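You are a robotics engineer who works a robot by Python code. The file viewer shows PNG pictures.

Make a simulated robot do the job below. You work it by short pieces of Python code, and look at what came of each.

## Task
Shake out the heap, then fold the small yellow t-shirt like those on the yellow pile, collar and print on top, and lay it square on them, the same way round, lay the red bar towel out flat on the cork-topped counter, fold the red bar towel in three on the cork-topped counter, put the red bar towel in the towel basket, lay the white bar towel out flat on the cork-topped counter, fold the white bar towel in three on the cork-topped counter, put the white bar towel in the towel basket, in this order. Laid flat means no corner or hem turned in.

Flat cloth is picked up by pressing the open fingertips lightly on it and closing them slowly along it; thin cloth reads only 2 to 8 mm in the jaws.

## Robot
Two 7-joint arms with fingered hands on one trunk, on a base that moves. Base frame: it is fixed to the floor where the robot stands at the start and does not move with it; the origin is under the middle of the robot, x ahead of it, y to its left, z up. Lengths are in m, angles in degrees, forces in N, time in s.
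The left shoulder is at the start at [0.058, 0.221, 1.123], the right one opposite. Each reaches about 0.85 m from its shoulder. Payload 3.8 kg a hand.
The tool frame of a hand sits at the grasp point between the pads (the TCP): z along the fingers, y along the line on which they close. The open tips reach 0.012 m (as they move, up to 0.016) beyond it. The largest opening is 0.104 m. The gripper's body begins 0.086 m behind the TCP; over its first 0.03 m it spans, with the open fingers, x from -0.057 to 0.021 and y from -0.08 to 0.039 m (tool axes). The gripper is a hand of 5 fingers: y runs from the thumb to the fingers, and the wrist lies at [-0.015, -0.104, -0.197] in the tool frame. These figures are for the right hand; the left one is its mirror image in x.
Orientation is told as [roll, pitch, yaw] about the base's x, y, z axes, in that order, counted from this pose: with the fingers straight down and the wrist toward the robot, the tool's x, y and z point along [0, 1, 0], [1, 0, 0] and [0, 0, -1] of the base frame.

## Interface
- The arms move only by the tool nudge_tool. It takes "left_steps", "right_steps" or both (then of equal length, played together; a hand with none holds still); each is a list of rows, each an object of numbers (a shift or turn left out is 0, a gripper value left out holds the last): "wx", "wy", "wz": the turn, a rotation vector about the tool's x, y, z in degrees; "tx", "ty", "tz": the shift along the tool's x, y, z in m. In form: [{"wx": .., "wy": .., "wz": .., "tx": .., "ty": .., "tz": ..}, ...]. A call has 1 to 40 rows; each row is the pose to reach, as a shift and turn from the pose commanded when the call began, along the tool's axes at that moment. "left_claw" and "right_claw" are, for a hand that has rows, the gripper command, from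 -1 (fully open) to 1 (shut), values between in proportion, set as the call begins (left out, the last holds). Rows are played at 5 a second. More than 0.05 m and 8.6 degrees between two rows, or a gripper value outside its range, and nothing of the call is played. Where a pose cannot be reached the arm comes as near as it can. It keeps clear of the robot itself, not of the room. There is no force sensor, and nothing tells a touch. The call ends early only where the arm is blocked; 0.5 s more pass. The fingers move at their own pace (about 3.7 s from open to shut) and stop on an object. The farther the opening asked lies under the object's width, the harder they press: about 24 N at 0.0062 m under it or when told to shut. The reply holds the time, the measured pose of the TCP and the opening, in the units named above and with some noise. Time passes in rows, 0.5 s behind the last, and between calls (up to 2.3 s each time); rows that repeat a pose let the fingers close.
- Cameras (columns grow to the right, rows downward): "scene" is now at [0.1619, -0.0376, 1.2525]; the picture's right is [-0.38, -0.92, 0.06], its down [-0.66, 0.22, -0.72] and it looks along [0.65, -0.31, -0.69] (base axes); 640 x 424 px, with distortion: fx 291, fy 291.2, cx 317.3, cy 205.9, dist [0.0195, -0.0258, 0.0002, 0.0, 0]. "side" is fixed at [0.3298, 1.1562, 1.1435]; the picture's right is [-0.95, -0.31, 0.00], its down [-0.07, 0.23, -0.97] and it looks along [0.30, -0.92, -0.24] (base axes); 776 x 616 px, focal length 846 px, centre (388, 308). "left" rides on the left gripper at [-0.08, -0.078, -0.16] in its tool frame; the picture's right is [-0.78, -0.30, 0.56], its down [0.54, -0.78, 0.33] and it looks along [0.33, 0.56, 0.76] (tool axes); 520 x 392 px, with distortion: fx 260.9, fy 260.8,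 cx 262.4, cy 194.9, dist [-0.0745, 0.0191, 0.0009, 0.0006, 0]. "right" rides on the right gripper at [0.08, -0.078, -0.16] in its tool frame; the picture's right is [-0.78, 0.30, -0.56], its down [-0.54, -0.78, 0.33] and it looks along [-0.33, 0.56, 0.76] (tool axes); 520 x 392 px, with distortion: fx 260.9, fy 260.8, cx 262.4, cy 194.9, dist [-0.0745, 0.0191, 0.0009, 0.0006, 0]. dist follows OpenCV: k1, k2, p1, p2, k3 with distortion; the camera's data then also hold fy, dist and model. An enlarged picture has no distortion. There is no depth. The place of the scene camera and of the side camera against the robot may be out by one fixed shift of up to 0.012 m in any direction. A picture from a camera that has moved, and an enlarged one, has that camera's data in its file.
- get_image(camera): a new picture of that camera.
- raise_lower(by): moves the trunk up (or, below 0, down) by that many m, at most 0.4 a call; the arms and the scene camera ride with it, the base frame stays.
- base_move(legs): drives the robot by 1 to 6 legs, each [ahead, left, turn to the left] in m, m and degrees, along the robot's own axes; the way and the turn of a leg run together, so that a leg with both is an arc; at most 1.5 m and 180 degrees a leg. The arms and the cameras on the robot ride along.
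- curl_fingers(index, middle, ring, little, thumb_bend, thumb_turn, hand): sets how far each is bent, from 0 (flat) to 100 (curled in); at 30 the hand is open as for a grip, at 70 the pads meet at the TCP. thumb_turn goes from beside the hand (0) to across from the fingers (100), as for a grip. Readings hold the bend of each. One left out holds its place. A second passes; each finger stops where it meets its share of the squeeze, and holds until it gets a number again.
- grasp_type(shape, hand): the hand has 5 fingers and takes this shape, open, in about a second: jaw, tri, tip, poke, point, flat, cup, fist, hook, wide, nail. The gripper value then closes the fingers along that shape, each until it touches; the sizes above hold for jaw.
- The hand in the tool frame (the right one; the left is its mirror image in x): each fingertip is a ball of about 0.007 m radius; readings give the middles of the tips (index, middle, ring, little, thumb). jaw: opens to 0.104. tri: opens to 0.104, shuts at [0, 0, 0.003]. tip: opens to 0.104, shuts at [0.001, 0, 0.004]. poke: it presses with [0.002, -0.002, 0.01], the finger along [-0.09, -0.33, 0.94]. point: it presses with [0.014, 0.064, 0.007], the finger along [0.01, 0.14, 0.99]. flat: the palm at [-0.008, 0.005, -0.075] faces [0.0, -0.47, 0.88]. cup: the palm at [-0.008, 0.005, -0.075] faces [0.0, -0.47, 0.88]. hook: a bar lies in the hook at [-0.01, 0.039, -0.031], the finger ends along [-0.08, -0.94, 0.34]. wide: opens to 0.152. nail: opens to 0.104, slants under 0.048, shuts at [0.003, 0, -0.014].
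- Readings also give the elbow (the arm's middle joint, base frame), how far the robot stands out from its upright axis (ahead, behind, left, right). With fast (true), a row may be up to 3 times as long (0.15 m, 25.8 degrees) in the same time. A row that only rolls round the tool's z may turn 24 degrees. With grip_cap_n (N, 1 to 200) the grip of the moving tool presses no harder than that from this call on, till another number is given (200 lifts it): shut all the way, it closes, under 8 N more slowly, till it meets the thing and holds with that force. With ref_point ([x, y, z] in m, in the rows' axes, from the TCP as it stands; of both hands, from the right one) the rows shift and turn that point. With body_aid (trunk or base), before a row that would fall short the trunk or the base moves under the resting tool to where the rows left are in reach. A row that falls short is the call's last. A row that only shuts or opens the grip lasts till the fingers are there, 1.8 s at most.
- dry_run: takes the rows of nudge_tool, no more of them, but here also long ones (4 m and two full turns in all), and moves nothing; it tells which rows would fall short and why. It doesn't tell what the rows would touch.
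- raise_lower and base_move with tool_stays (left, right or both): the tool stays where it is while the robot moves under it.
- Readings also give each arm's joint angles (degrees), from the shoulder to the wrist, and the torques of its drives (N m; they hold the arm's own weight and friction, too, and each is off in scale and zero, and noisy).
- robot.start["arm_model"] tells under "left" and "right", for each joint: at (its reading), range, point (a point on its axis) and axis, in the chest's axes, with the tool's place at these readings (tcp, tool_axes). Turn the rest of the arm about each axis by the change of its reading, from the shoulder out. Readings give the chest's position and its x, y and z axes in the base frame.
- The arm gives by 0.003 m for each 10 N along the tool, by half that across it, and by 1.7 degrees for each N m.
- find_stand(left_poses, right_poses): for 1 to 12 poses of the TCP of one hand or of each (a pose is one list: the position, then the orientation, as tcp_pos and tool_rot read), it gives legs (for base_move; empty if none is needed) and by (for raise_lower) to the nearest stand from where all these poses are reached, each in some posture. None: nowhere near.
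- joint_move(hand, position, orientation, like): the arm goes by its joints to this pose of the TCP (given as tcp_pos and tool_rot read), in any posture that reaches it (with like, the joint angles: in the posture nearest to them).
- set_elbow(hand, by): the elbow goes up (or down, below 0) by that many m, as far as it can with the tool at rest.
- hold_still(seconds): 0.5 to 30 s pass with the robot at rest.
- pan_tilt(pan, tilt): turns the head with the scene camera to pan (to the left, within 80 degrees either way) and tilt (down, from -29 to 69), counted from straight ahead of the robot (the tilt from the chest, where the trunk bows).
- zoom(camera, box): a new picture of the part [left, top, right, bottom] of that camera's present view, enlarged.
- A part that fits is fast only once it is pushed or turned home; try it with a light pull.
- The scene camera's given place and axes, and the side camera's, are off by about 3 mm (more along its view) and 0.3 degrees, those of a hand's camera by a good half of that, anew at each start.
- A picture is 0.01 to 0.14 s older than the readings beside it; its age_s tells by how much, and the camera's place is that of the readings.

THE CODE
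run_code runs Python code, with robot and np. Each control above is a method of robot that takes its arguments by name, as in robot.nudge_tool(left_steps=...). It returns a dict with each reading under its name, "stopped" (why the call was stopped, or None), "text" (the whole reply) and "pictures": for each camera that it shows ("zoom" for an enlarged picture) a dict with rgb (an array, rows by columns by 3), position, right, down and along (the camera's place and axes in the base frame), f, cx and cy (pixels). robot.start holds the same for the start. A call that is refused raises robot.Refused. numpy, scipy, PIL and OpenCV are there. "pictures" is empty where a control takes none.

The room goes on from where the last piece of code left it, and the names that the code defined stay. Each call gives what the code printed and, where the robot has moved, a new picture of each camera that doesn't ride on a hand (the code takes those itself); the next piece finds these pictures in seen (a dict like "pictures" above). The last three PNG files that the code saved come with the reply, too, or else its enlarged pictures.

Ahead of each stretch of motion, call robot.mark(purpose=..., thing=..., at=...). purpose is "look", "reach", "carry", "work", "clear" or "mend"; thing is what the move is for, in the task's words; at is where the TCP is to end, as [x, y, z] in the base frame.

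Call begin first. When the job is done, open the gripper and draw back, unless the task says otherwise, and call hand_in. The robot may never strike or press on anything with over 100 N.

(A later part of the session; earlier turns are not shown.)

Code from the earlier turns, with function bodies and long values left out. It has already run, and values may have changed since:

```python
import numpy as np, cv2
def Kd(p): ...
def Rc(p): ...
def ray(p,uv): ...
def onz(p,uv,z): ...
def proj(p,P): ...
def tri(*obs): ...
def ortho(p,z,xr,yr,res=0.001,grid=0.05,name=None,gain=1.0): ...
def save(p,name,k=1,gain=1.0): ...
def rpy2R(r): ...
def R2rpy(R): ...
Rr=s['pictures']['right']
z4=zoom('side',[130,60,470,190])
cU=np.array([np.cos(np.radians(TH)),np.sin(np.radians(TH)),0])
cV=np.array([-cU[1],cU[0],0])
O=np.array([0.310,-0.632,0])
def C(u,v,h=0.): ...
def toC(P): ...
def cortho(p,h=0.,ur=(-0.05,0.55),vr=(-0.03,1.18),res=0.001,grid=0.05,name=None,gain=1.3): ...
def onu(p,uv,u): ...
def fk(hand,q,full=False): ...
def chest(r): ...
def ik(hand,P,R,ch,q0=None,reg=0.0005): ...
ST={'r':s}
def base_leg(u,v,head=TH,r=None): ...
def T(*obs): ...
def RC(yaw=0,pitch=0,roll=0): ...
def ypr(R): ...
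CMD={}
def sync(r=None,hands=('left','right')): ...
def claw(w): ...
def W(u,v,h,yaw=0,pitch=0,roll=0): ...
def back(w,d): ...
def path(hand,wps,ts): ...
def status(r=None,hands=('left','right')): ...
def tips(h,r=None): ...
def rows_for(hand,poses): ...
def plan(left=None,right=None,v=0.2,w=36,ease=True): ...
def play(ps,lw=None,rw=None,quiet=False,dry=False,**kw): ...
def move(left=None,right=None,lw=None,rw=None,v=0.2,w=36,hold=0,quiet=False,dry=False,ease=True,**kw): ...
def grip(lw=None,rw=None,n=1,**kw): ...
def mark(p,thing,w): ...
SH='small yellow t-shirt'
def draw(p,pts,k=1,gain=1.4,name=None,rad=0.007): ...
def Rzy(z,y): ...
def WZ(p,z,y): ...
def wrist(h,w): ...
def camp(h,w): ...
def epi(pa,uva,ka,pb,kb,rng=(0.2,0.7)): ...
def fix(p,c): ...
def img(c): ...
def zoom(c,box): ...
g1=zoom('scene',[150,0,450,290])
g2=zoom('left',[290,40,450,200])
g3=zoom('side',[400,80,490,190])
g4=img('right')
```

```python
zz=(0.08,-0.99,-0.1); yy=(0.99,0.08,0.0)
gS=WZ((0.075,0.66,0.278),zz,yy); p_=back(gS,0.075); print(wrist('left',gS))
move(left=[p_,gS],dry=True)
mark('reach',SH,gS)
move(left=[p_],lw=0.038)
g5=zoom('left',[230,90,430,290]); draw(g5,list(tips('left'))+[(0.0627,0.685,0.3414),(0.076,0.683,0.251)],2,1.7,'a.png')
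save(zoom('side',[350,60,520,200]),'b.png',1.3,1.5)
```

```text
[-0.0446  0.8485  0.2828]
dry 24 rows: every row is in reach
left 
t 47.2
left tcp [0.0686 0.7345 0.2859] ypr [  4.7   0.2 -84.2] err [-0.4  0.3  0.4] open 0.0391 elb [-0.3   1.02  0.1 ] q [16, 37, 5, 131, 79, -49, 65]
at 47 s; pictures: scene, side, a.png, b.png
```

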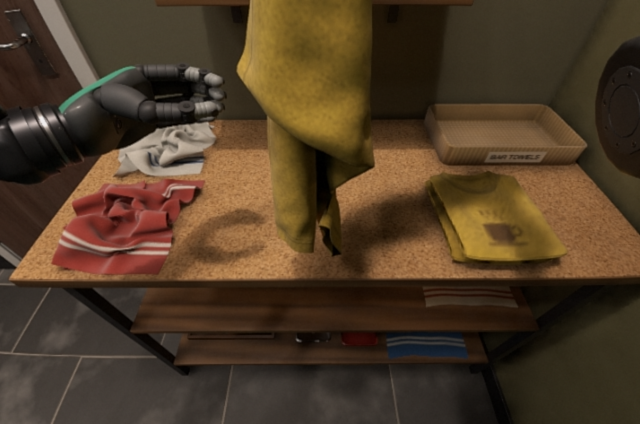

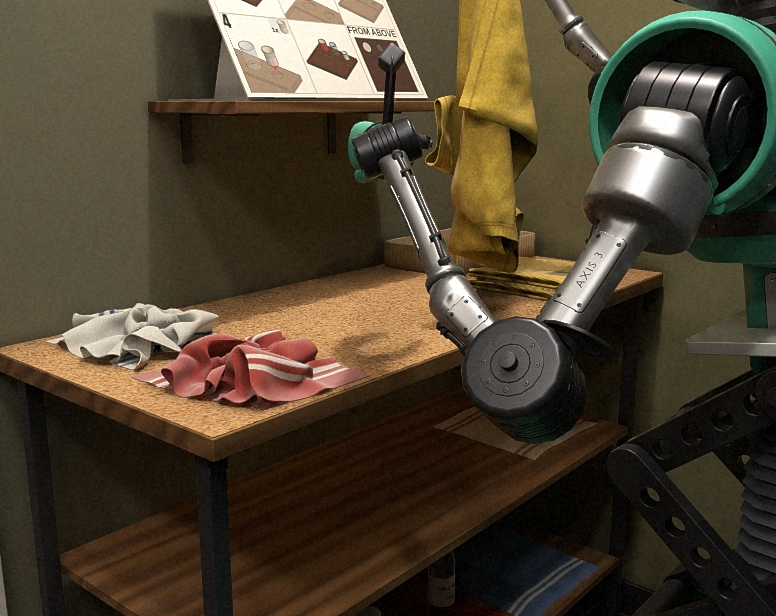

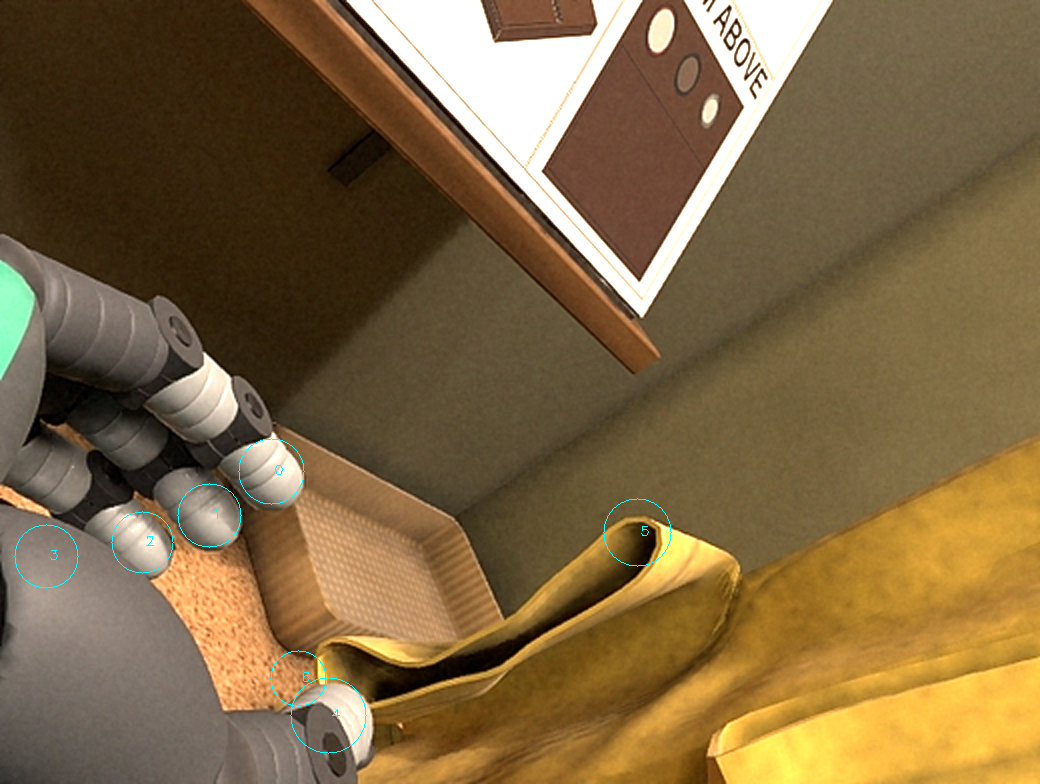

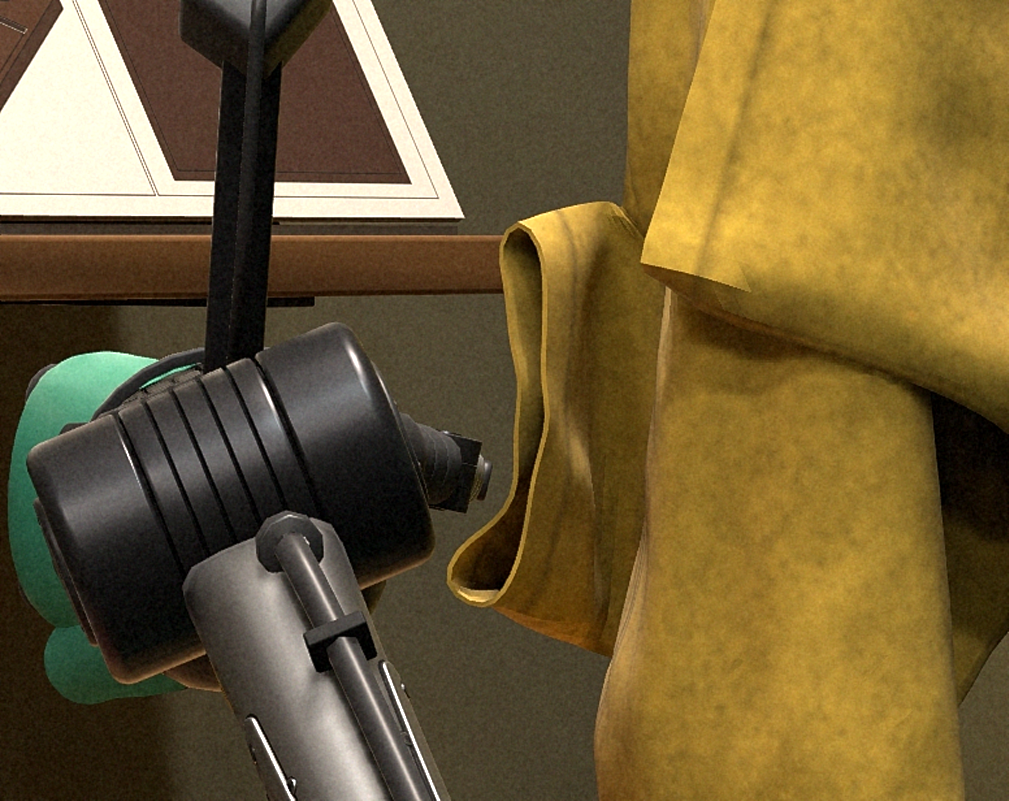

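```python
print('top',T((g2,(305,222),2),(g5,(645,522),2)),T((g2,(305,222),2),(g5,(645,522),2),(g3,(493,154),1.4)))
print('bot',T((g2,(445,595),2),(g5,(322,645),2)),T((g2,(445,595),2),(g5,(322,645),2),(g3,(402,630),1.4)))
print('kink',T((g2,(470,490),2),(g5,(425,665),2)),T((g2,(470,490),2),(g5,(425,665),2),(g3,(487,520),1.4)))
print('near rim',T((g2,(467,380),2),(g5,(503,672),2)),T((g2,(467,380),2),(g5,(503,672),2),(g3,(533,415),1.4)))
```

```text
top (array([0.0651, 0.6771, 0.3409]), [0.0024, 0.0024]) (array([0.0639, 0.683 , 0.3422]), [0.0038, 0.0014, 0.0025])
bot (array([0.0806, 0.6817, 0.2599]), [0.0001, 0.0001]) (array([0.0801, 0.6859, 0.2607]), [0.0006, 0.0019, 0.0022])
kink (array([0.0695, 0.6629, 0.2746]), [0.0014, 0.0014]) (array([0.0666, 0.6772, 0.2788]), [0.0036, 0.0034, 0.0029])
near rim (array([0.0571, 0.6667, 0.2947]), [0.0011, 0.0011]) (array([0.0549, 0.6799, 0.2978]), [0.0033, 0.0029, 0.0025])
at 47 s; pictures: none, as the robot has not moved
```

```python
gS=WZ((0.073,0.653,0.279),zz,yy)
mark('reach',SH,gS)
move(left=[gS],v=0.1)
save(zoom('left',[180,130,400,330]),'a.png',2,1.7)
r=grip(lw=0,n=1); print(r['left_fingertips'])
save(zoom('left',[180,130,400,330]),'b.png',2,1.7)
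```

```text
t 48.6
left tcp [0.0731 0.6529 0.2793] ypr [  4.8   0.1 -84.4] err [ 0.1 -0.2  0.3] open 0.0391 elb [-0.26  0.98  0.08] q [23, 30, -11, 132, 57, -48, 77]
t 50.4
left tcp [0.0728 0.6533 0.2794] ypr [  4.8   0.1 -84.3] err [-0.   0.3  0.4] open 0.0225 elb [-0.26  0.98  0.08] q [23, 30, -11, 132, 58, -48, 77]
[[-0.0064, 0.0165, 0.0039], [0.0108, 0.0153, 0.0044], [0.0268, 0.0153, -0.0001], [0.0432, 0.0188, -0.0117], [-0.0002, -0.0192, 0.0028]]
at 51 s; pictures: scene, side, a.png, b.png
```

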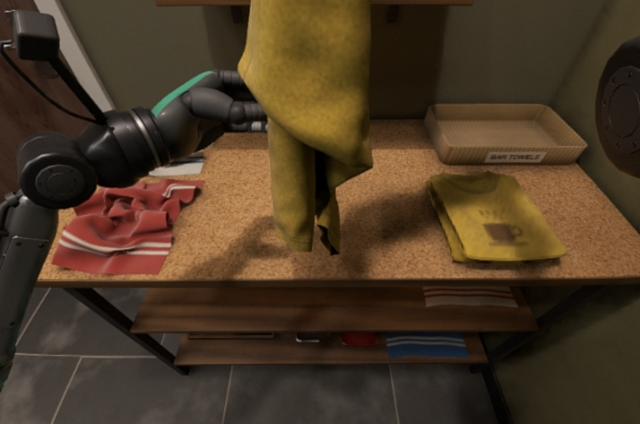

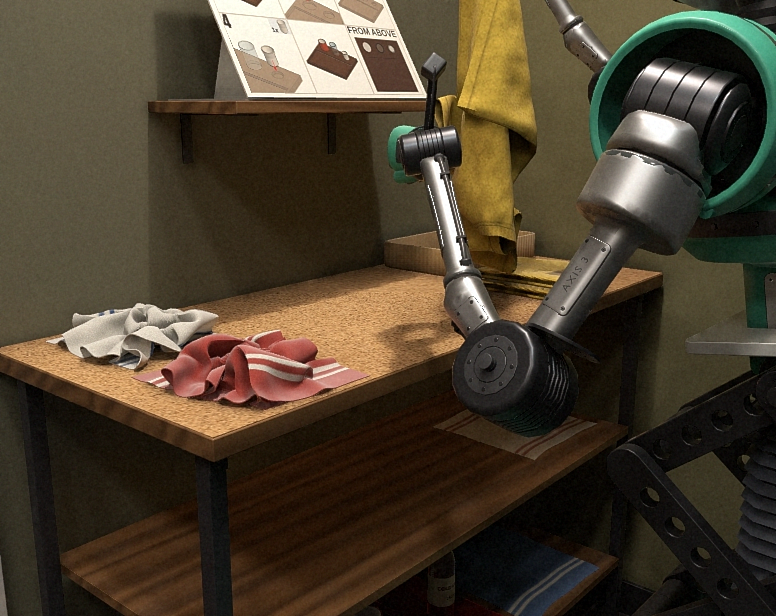

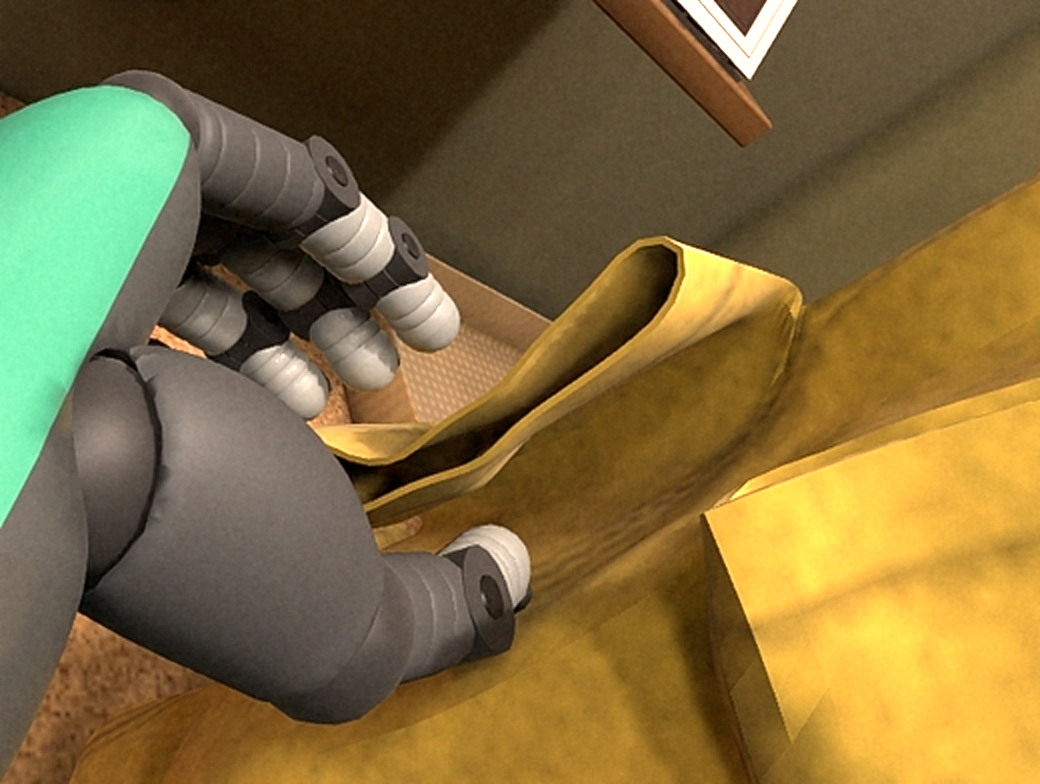

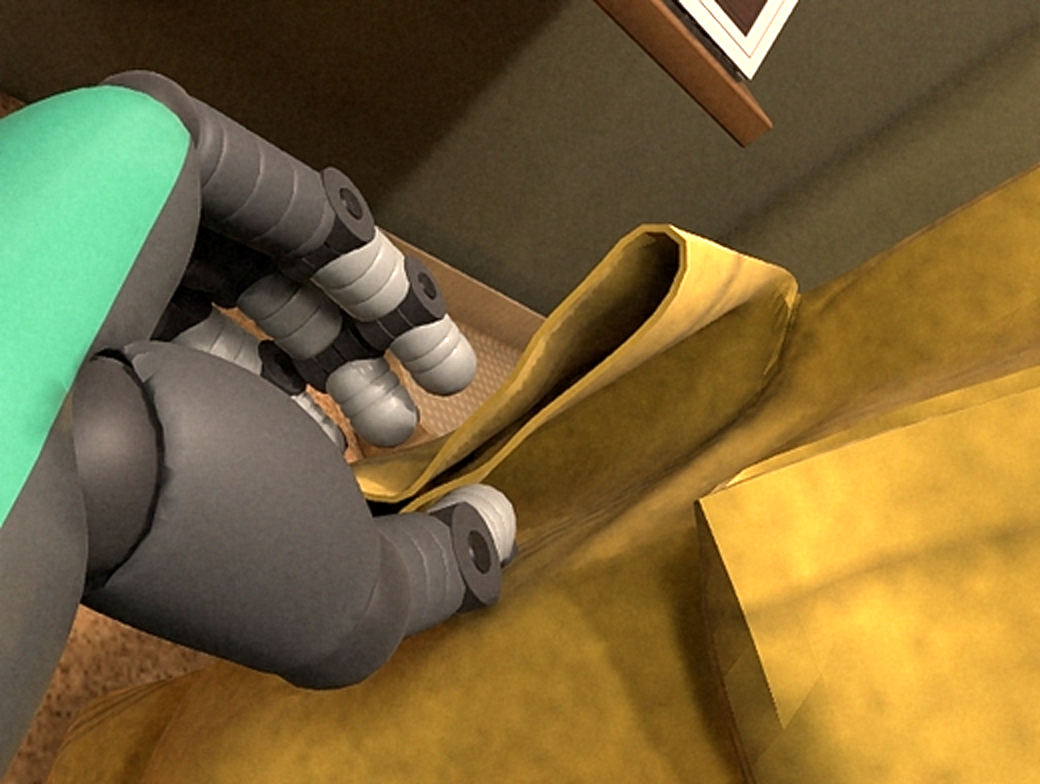

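```python
la=WZ((0.07,0.765,0.37),(0.15,-0.7,-0.7),(1,0,0.2)); ra=W(0.02,0.555,0.545,90,50)
lb=W(0.03,0.765,0.52,-5,25,0); rb=W(0.03,0.47,0.47,68,48)
ps=plan(left=[la,lb],right=[ra,rb])
print([round(float(np.linalg.norm(a[0]-b[0])),3) for a,b in zip(ps['left'],ps['right'])])
ps={h:[CMD[h]]*2+p for h,p in ps.items()}
play(ps,dry=True)
mark('work',SH,lb)
r=play(ps); print(r['left_fingertips'])
save(img('left'),'a.png',1.6,1.6); save(img('right'),'b.png',1.6,1.6)
```

```text
[0.299, 0.291, 0.286, 0.284, 0.282, 0.279, 0.275, 0.272, 0.271, 0.274, 0.281, 0.292, 0.299]
dry 15 rows: every row is in reach
left 
t 57.1
left tcp [0.0296 0.7646 0.5205] ypr [-5.  24.8  0.1] err [-0.5 -0.2  0.5] open 0.0 elb [-0.15  1.03  0.43] q [123, 44, -48, 112, 71, -107, 53]
right tcp [0.0295 0.4695 0.4698] ypr [68.2 47.8 -0.2] err [-0.7 -0.2 -0.2] open 0.0 elb [-0.17  0.19  0.23] q [66, 46, -2, 111, 111, -72, -13]
[[-0.006, 0.0045, 0.0053], [0.0072, 0.0025, 0.0046], [0.0268, -0.0007, 0.0003], [0.0437, 0.0015, -0.0129], [-0.0011, -0.0094, 0.0043]]
at 58 s; pictures: scene, side, a.png, b.png
```

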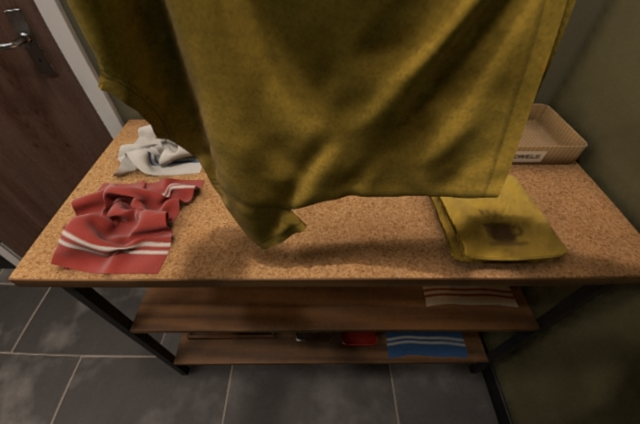

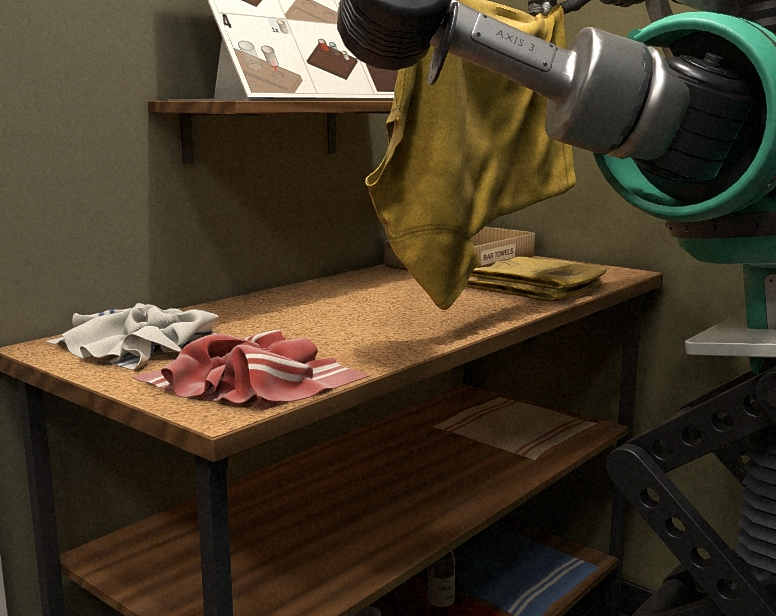

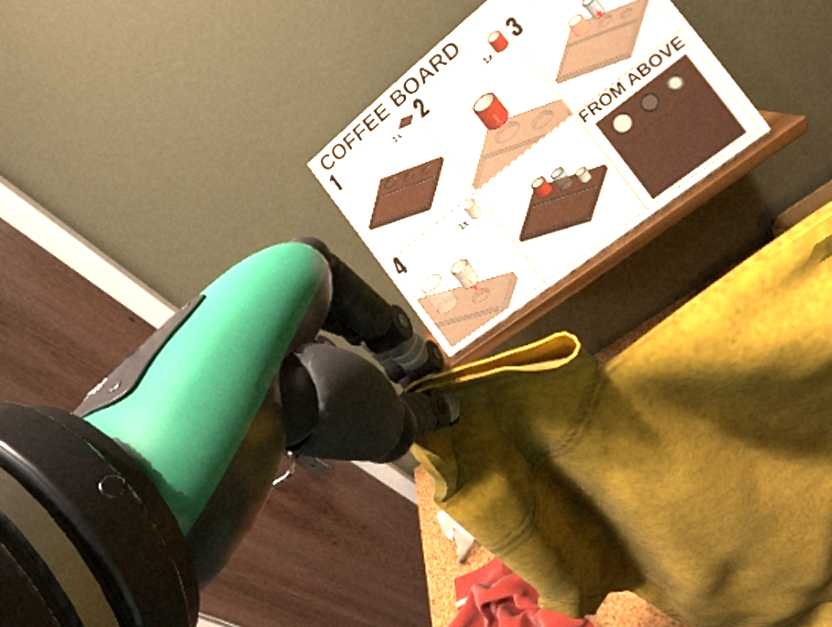

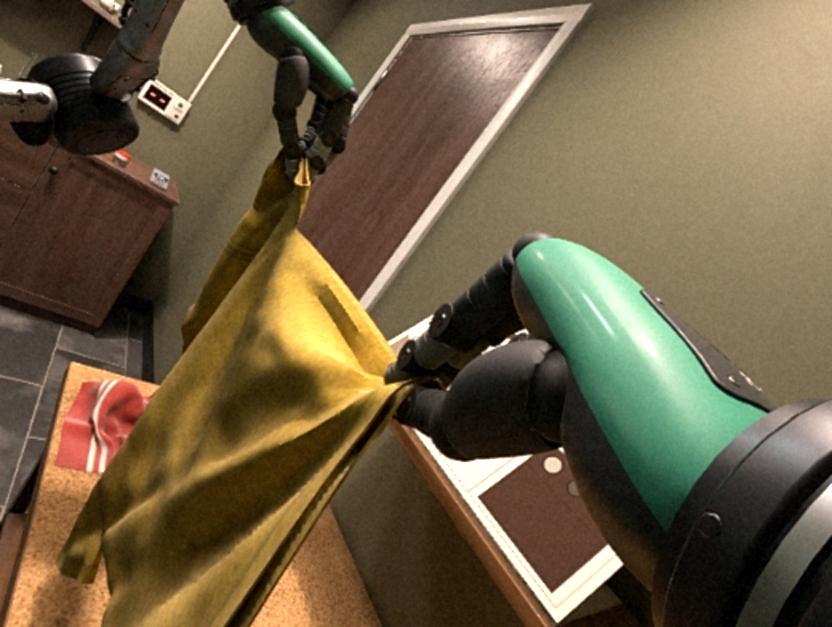

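```python
def off(w,du=0,dv=0,dh=0): return (w[0]+du*cU+dv*cV+np.array([0,0,dh]),w[1])
seq=[(0.0,0.025),(0.035,-0.035),(-0.015,0.025),(0.035,-0.035),(-0.015,0.025),(0.035,-0.035),(0,0)]
ps={h:[off(CMD[h],du=a,dh=b) for a,b in seq] for h in ('left','right')}
mark('work','the heap (small yellow t-shirt)',CMD['left'])
r=play(ps,fast=True)
Lw=[W(-0.035,0.755,0.36,-15,18),W(0.10,0.752,0.25,-12,18),W(0.25,0.75,0.125,-8,16),W(0.385,0.75,0.035,-5,15)]
Rw=[W(-0.035,0.457,0.31,65,40),W(0.07,0.454,0.21,62,35),W(0.205,0.452,0.10,60,30),W(0.33,0.452,0.035,55,28)]
move(left=Lw,right=Rw,v=[0.18,0.15,0.13,0.1],dry=True)
ch=chest(ST['r'])
for h,ws in (('left',Lw),('right',Rw)):
    for w_ in ws:
        q,ep,er=ik(h,*w_,ch,ST['r'][h+'_joint angles']); print(h,q.round(),round(ep,4),round(er,1),wrist(h,w_))
```

```text
t 60.8
left tcp [0.0301 0.7644 0.5205] ypr [-5. 25.  0.] err [-0.1 -0.6  0.5] open 0.0 elb [-0.17  1.04  0.44] q [127, 47, -55, 112, 74, -103, 54]
right tcp [0.03   0.4696 0.4702] ypr [68.4 47.8 -0.3] err [-0.2 -0.4  0.2] open 0.0 elb [-0.17  0.19  0.23] q [66, 46, -2, 110, 110, -73, -13]
dry 28 rows: left hand would fall short: row 7 (row 7: joint 4 at its end (1 is at the shoulder); short by 0.009 m and 0.0 degrees; another posture of the arm reaches the last pose; with body_aid the robot looks for a place from which the rows are in reach)
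left 
left [113.  67. -54. 142.  84. -89.  61.] 0.0 0.0 [-0.1855  0.8108  0.5152]
left [ 98.  62. -72. 131.  54. -73.  60.] 0.0 0.0 [-0.0532  0.7999  0.4052]
left [ 87.  44. -79.  97.  40. -57.  56.] 0.0 0.0 [0.0993 0.7863 0.2857]
left [ 84.  14. -81.  39.  49. -35.  36.] 0.0 0.0 [0.2354 0.7781 0.1984]
right [ 25.  36.  24. 135. 103. -82. -18.] 0.0 0.0 [-0.1086  0.2637  0.3941]
right [ 24.  46.   3. 118.  99. -66. -35.] 0.0 0.0 [-0.0098  0.272   0.3117]
right [ 45.  37. -20.  83.  94. -62. -54.] 0.0 0.0 [0.1237 0.2812 0.2186]
right [ 79.  12. -22.  11.  92. -62. -88.] 0.0001 0.0 [0.2366 0.2924 0.1601]
at 61 s; pictures: scene, side
```

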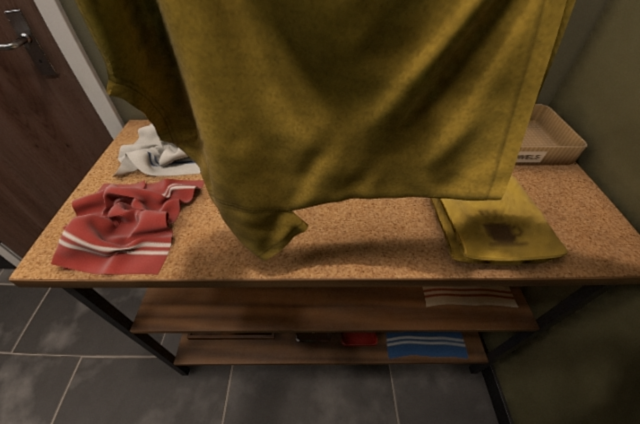

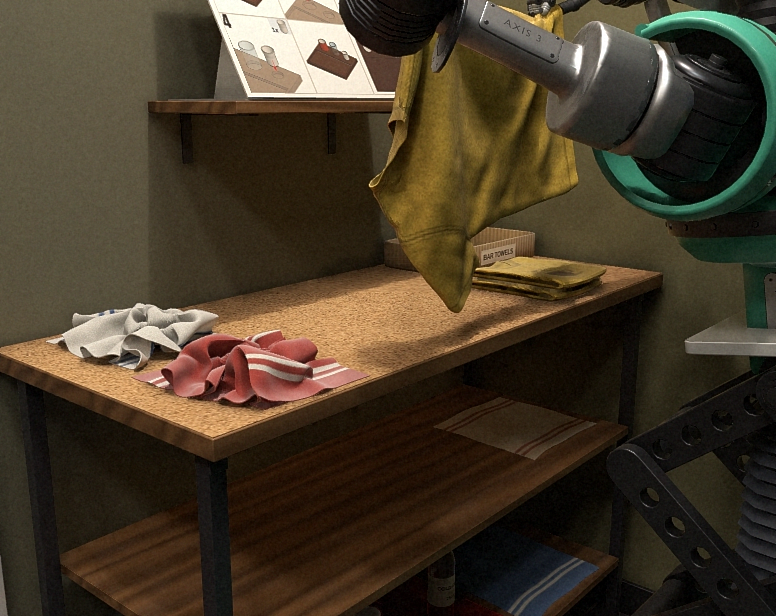

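```python
sc=img('scene'); sd=img('side')
print('sleeve tip',T((sc,(268,259),1),(sd,(457,312),1)),'A',T((sc,(502,197),1),(sd,(578,184),1)),'armpit',T((sc,(295,208),1),(sd,(472,238),1)),'collar low',T((sc,(199,160),1),(sd,(372,186),1)))
Lw=[W(-0.015,0.755,0.39,-20,12),W(0.11,0.752,0.26,-14,15),W(0.26,0.75,0.125,-8,16),W(0.40,0.75,0.035,-5,18)]
Rw=[W(-0.025,0.457,0.335,62,40),W(0.075,0.454,0.22,55,35),W(0.21,0.452,0.10,48,32),W(0.335,0.452,0.035,42,30)]
move(left=Lw,right=Rw,v=[0.18,0.15,0.13,0.1],dry=True)
for h,ws in (('left',Lw),('right',Rw)):
    for w_ in ws:
        q,ep,er=ik(h,*w_,ch,ST['r'][h+'_joint angles']); print(h,q.round(),round(ep,4),round(er,1),wrist(h,w_))
```

```text
sleeve tip (array([0.0114, 0.7025, 0.0496]), [0.0006, 0.0006]) A (array([-0.0137,  0.4158,  0.2131]), [0.0009, 0.0009]) armpit (array([0.0256, 0.6535, 0.1508]), [0.0023, 0.0023]) collar low (array([0.0813, 0.7894, 0.2153]), [0.0188, 0.0188])
dry 28 rows: every row is in reach
left 
left [113.  61. -53. 130.  89. -92.  51.] 0.0 0.0 [-0.144   0.8179  0.5611]
left [ 99.  60. -70. 126.  60. -73.  54.] 0.0 0.0 [-0.0333  0.8032  0.4234]
left [ 87.  43. -79.  94.  40. -56.  55.] 0.0 0.0 [0.1093 0.7863 0.2857]
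left [ 84.  11. -80.  32.  48. -30.  34.] 0.0 0.0 [0.2421 0.7789 0.1902]
right [ 31.  40.  22. 134. 102. -80. -13.] 0.0 0.0 [-0.1086  0.2678  0.4191]
right [ 23.  46.   5. 123.  91. -62. -26.] 0.0 0.0 [-0.0264  0.2831  0.3217]
right [ 39.  40. -20.  92.  86. -49. -40.] 0.0 0.0 [0.0923 0.2988 0.212 ]
right [ 60.  21. -26.  48.  87. -45. -61.] 0.0 0.0 [0.2049 0.3147 0.1536]
at 64 s; pictures: scene, side
```

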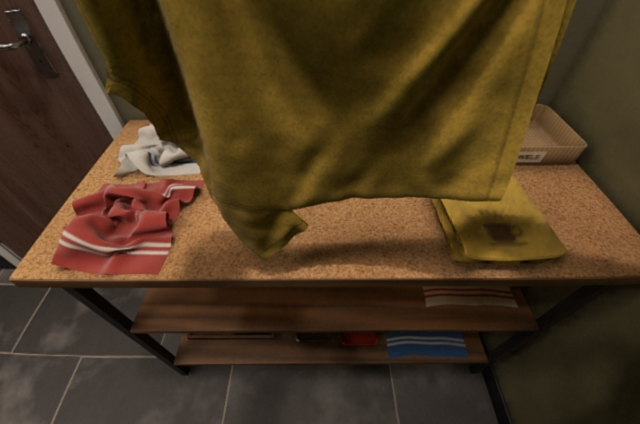

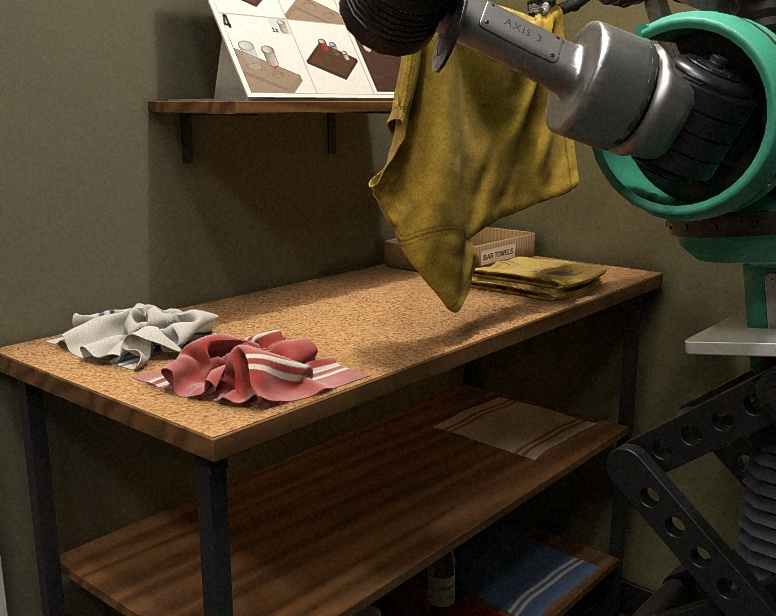

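```python
Lw=[W(-0.015,0.75,0.49,-18,15),W(-0.01,0.747,0.39,-20,12),W(0.12,0.745,0.265,-14,15),W(0.275,0.745,0.125,-8,16),W(0.412,0.745,0.035,-5,20)]
Rw=[W(-0.025,0.463,0.40,64,44),W(-0.025,0.461,0.29,62,40),W(0.07,0.46,0.185,58,35),W(0.185,0.46,0.09,54,32),W(0.308,0.46,0.035,50,30)]
vv=[0.15,0.18,0.16,0.13,0.1]
d=move(left=Lw,right=Rw,v=vv,dry=True)
if 'every row' in d['text']:
    mark('work',SH,Lw[-1])
    r=move(left=Lw,right=Rw,v=vv)
    sc=img('scene'); cortho(zoom('scene',[130,90,510,330]),0.005,ur=(-0.1,0.52),vr=(0.3,0.95),res=0.0007,name='a.png')
    save(np.hstack([img('left')['rgb'],img('right')['rgb']]),'b.png',1.4,1.4)
```

```text
dry 29 rows: every row is in reach
left 
t 74.2
left tcp [0.4124 0.7443 0.0361] ypr [-4.8 20.2 -0.2] err [ 0.1 -0.8  1.1] open 0.0 elb [-0.07  0.84  0.25] q [84, 6, -75, 23, 47, -26, 29]
right tcp [0.3076 0.4594 0.0351] ypr [49.9 29.9  0.2] err [-0.6 -0.4  0.1] open 0.0 elb [-0.13  0.32  0.15] q [56, 18, -15, 51, 81, -57, -66]
at 76 s; pictures: scene, side, a.png, b.png
```

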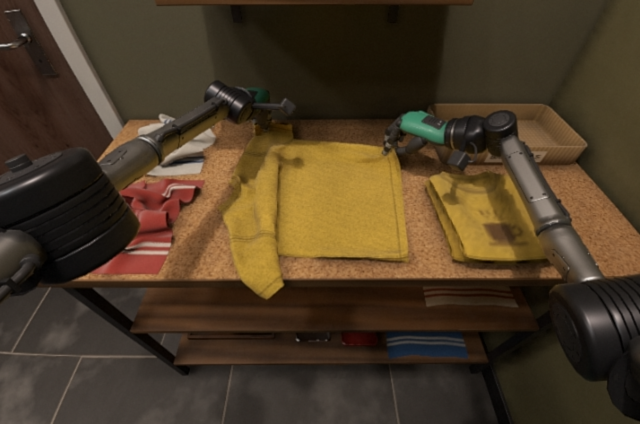

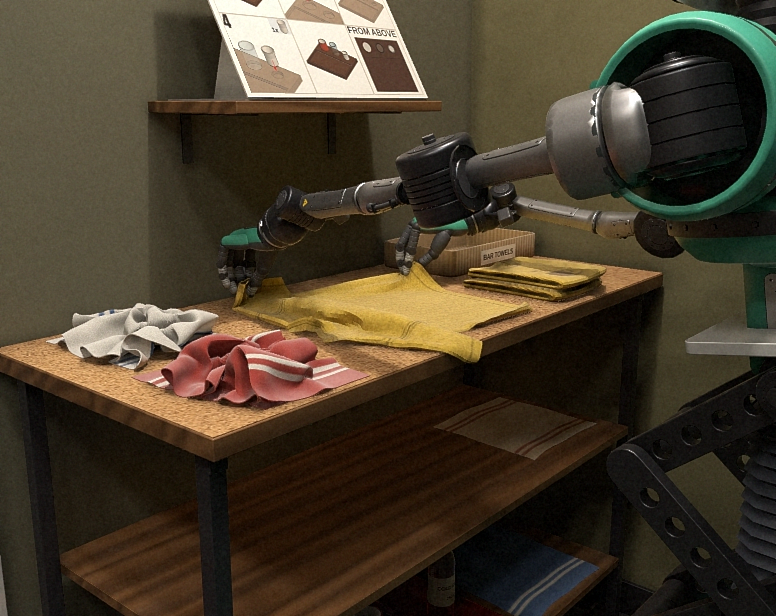

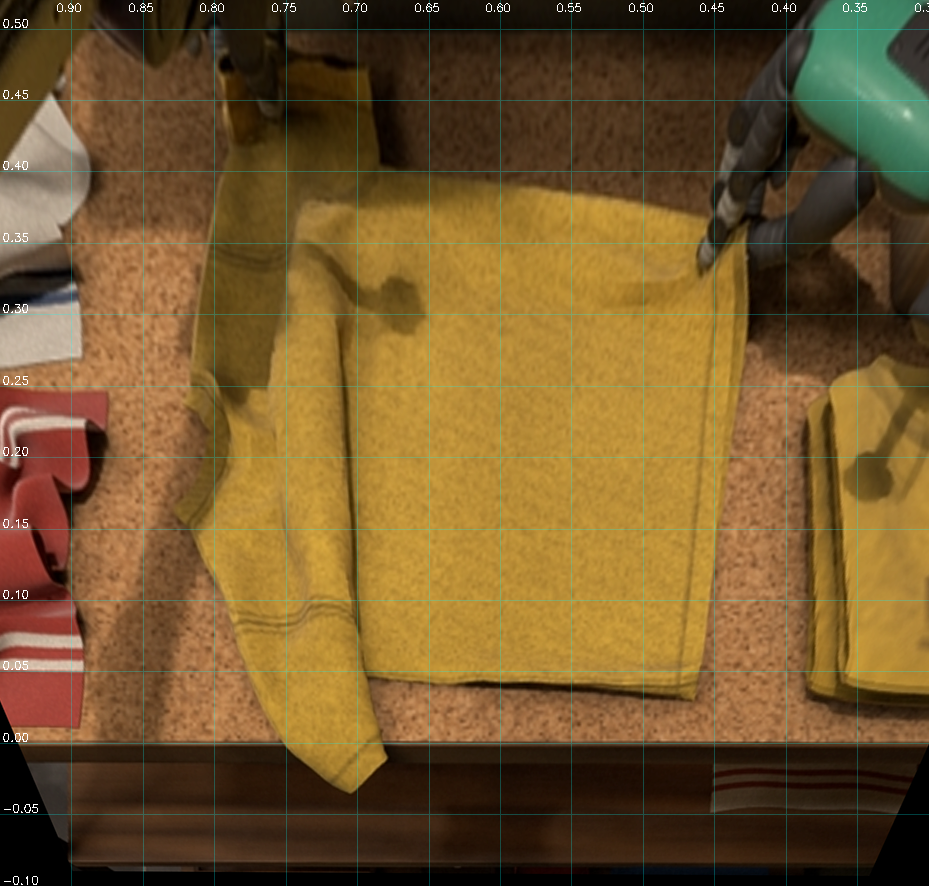

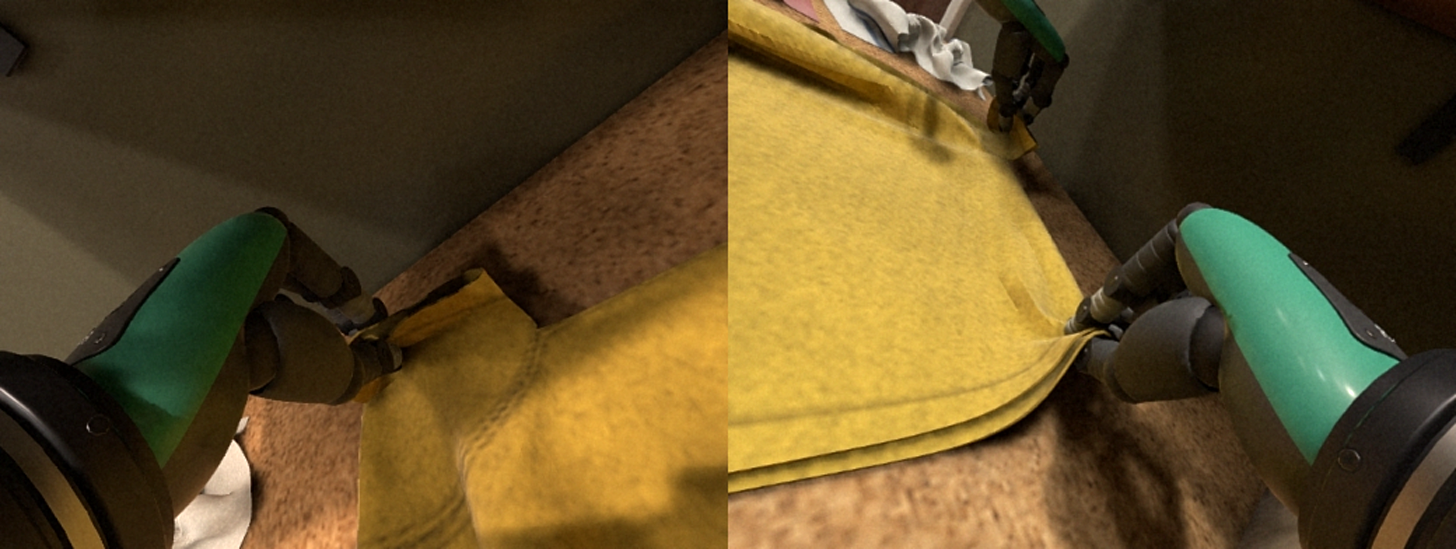

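```python
save(zoom('scene',[200,110,360,310]),'a.png',2,1.6)
save(zoom('side',[215,255,500,375]),'b.png',1.6,1.5)
def pose6(w): return [float(a) for a in w[0]]+[float(a) for a in R2rpy(w[1])]
for w_ in (W(0.44,0.76,0.012,0,0),W(0.42,0.76,0.012,0,5),W(0.40,0.76,0.012,0,0),W(0.37,0.76,0.012,0,0)):
    print(robot.find_stand(left_poses=[pose6(w_)])['text'][:200])
for w_ in (W(0.34,0.46,0.012,0,0),W(0.34,0.46,0.012,20,0)):
    print(robot.find_stand(right_poses=[pose6(w_)])['text'][:200])
def onv(p,uv,v):
    o,d=ray(p,uv); t=(v-(o-O)@cV)/(d@cV); return toC(o+t*d)
print('knee',onv(sd,(607,470),0.72),onv(sd,(686,340),0.72))
```

```text
legs: [[0.075, 0.0, 0.0], [0.0, 0.0, -15.0]]
by: -0.2
legs: [[0.075, -0.075, 0.0]]
by: -0.2
legs: [[0.075, -0.075, 0.0]]
by: -0.2
legs: [[0.075, 0.0, 0.0]]
by: -0.2
legs: [[0.075, 0.0, 0.0]]
by: -0.1
legs: [[0.075, 0.0, 0.0]]
by: -0.1
knee [-0.2402  0.72   -0.1124] [-0.3265  0.72    0.075 ]
at 82 s; pictures: scene, side, a.png, b.png
```

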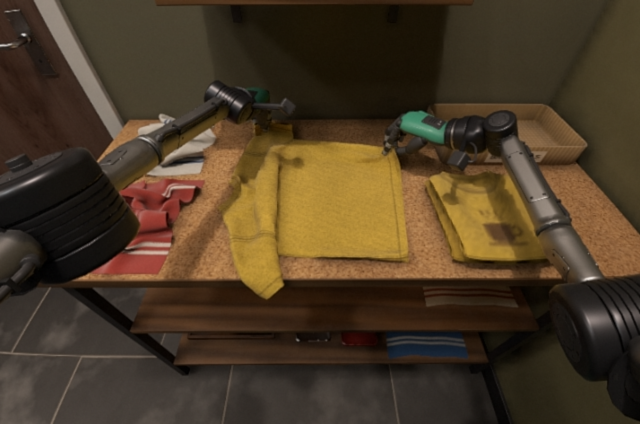

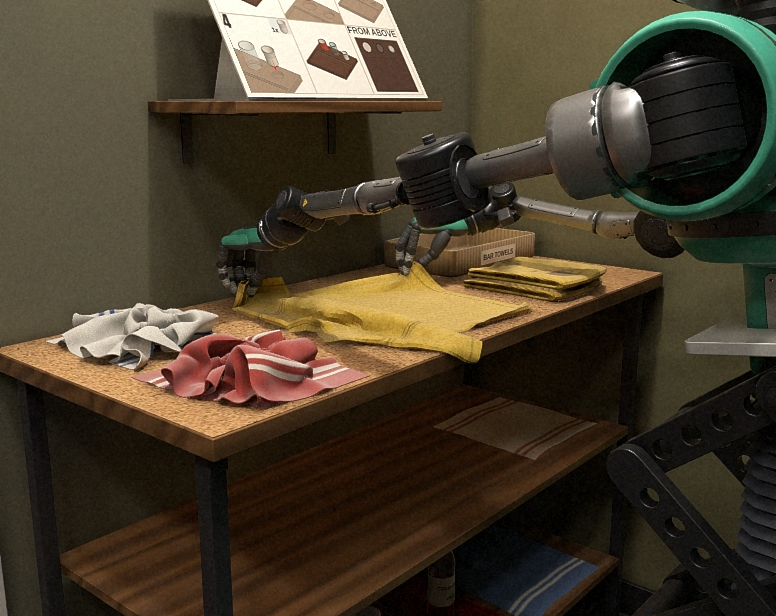

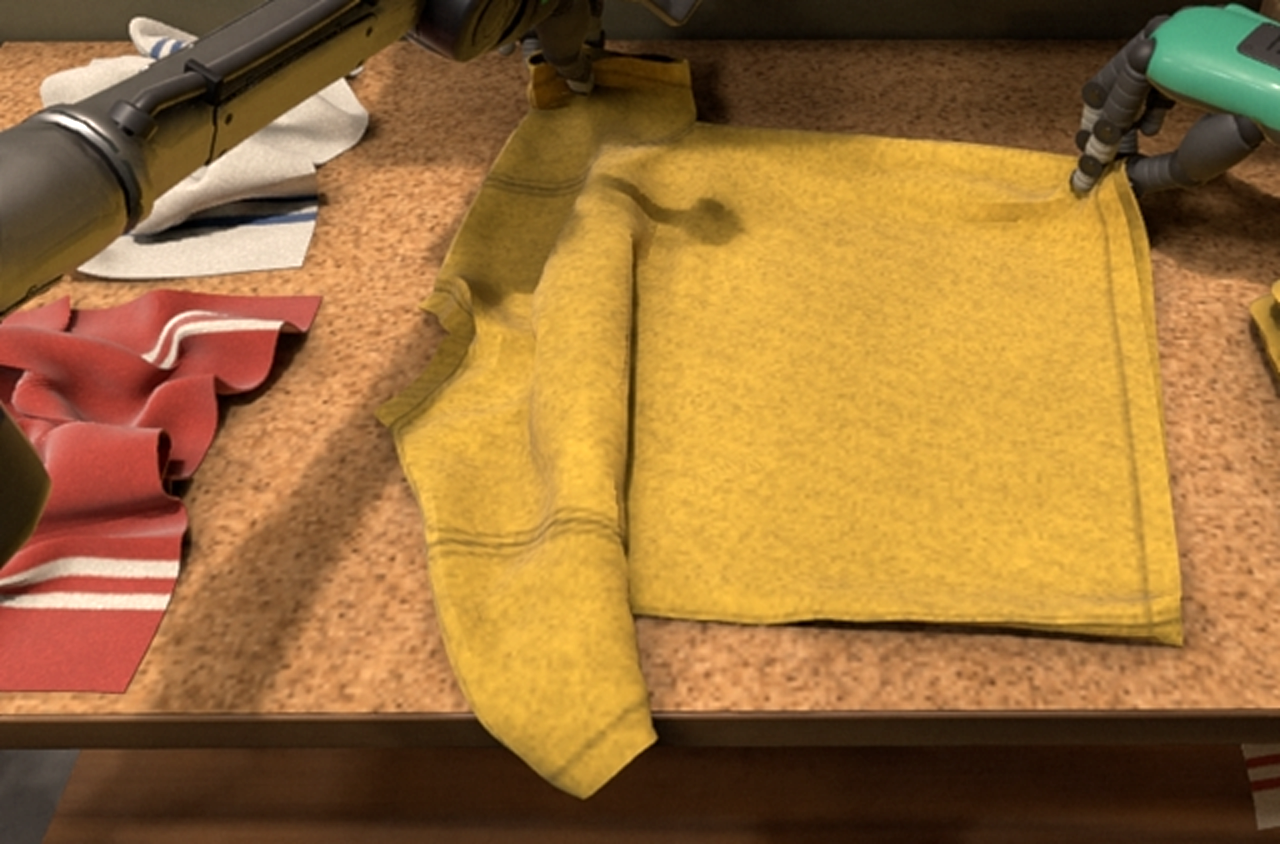

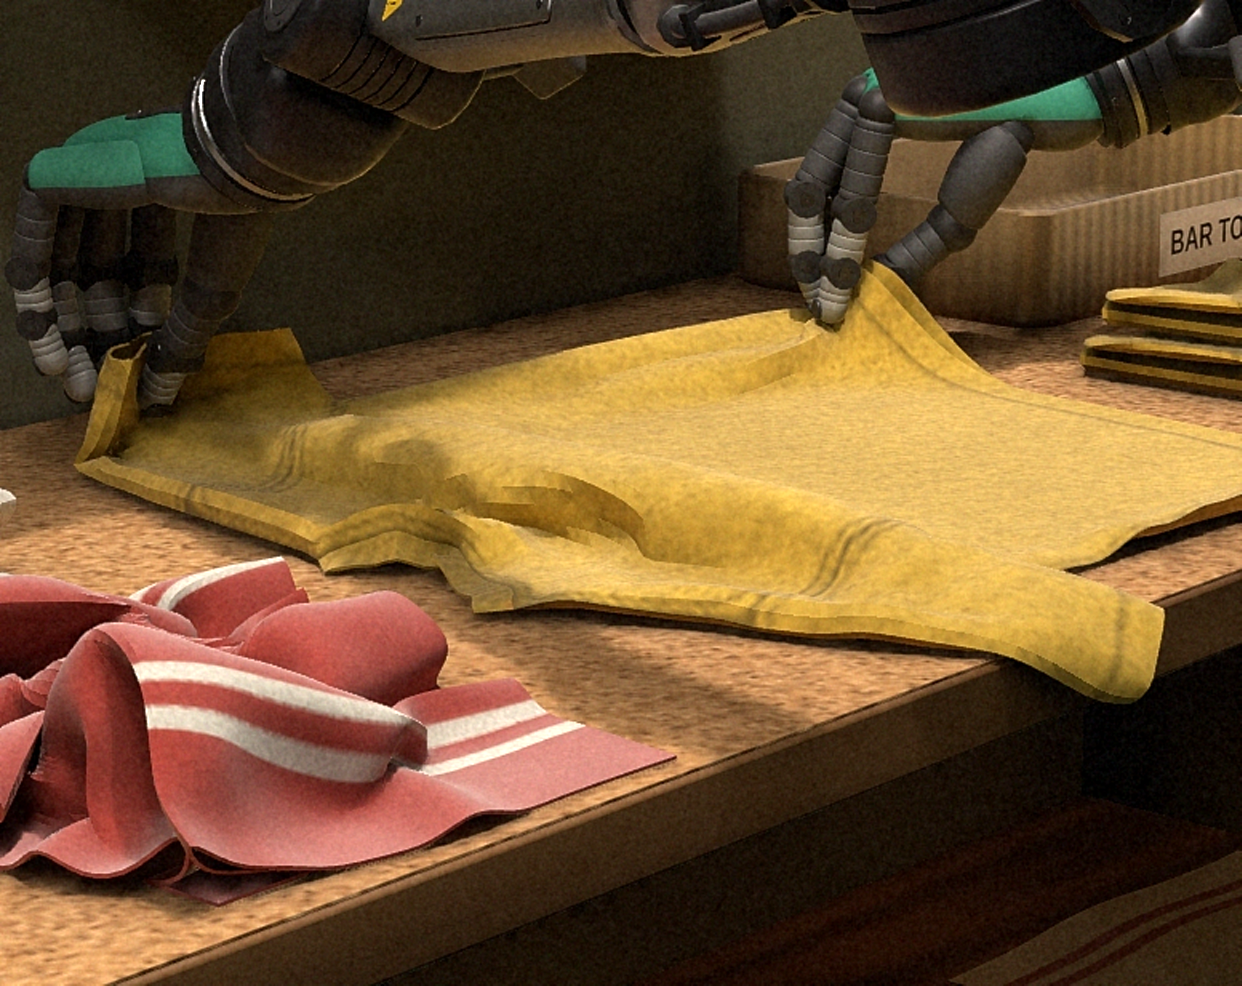

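```python
for z in (0.15,0.3,0.45): print(z,onz(Rr,(58,345),z).round(3),onz(Rr,(35,320),z).round(3))
l1=W(0.418,0.745,0.022,-5,20); r1=W(0.312,0.457,0.024,50,30)
mark('clear',SH,l1)
move(left=[l1],right=[r1],lw=0.035,rw=0.035,v=0.03,hold=4)
# thumb of the right hand slides out to the right, the left hand rises off the cuff
l2=W(0.42,0.747,0.055,-5,22); r2=W(0.298,0.43,0.045,50,30)
l3=W(0.30,0.79,0.13,-15,18); r3=W(0.22,0.42,0.13,40,22)
l4=W(0.08,0.83,0.13,-35,10); r4=W(0.07,0.43,0.12,20,8)
d=move(left=[l2,l3,l4],right=[r2,r3,r4],dry=True)
mark('reach',SH,l4)
r=move(left=[l2,l3,l4],right=[r2,r3,r4],v=[0.08,0.2,0.22],lw=0.05,rw=0.05)
sz=zoom('scene',[130,90,510,330]); cortho(sz,0.008,ur=(-0.1,0.52),vr=(0.3,0.95),res=0.0007,name='a.png')
save(np.hstack([img('left')['rgb'],img('right')['rgb']]),'b.png',1.4,1.4)
```

```text
0.15 [ 0.188 -0.253  0.15 ] [ 0.226 -0.159  0.15 ]
0.3 [ 0.204 -0.251  0.3  ] [ 0.236 -0.172  0.3  ]
0.45 [ 0.221 -0.25   0.45 ] [ 0.247 -0.184  0.45 ]
t 83.1
left tcp [0.4134 0.7439 0.0276] ypr [-4.9 20.2 -0.2] err [-4.7  0.7  5.6] open 0.0338 elb [-0.07  0.81  0.25] q [85, -1, -80, 10, 63, -21, 17]
right tcp [0.3113 0.4559 0.0246] ypr [49.8 29.9  0.2] err [-1.1 -0.8  0.6] open 0.0345 elb [-0.13  0.32  0.16] q [58, 17, -14, 47, 82, -57, -70]
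dry 12 rows: every row is in reach
left 
t 86.2
left tcp [0.0753 0.8284 0.1352] ypr [-35.1  10.1   0.1] err [-4.9  0.3  5.2] open 0.0476 elb [-0.28  1.13  0.31] q [84, 82, -76, 127, 77, -44, 14]
right tcp [0.0695 0.4294 0.1201] ypr [20.   8.  -0.1] err [-0.6 -0.4  0.1] open 0.0501 elb [-0.27  0.2   0.13] q [25, 46, -10, 132, 44, -82, 19]
at 86 s; pictures: scene, side, a.png, b.png
```

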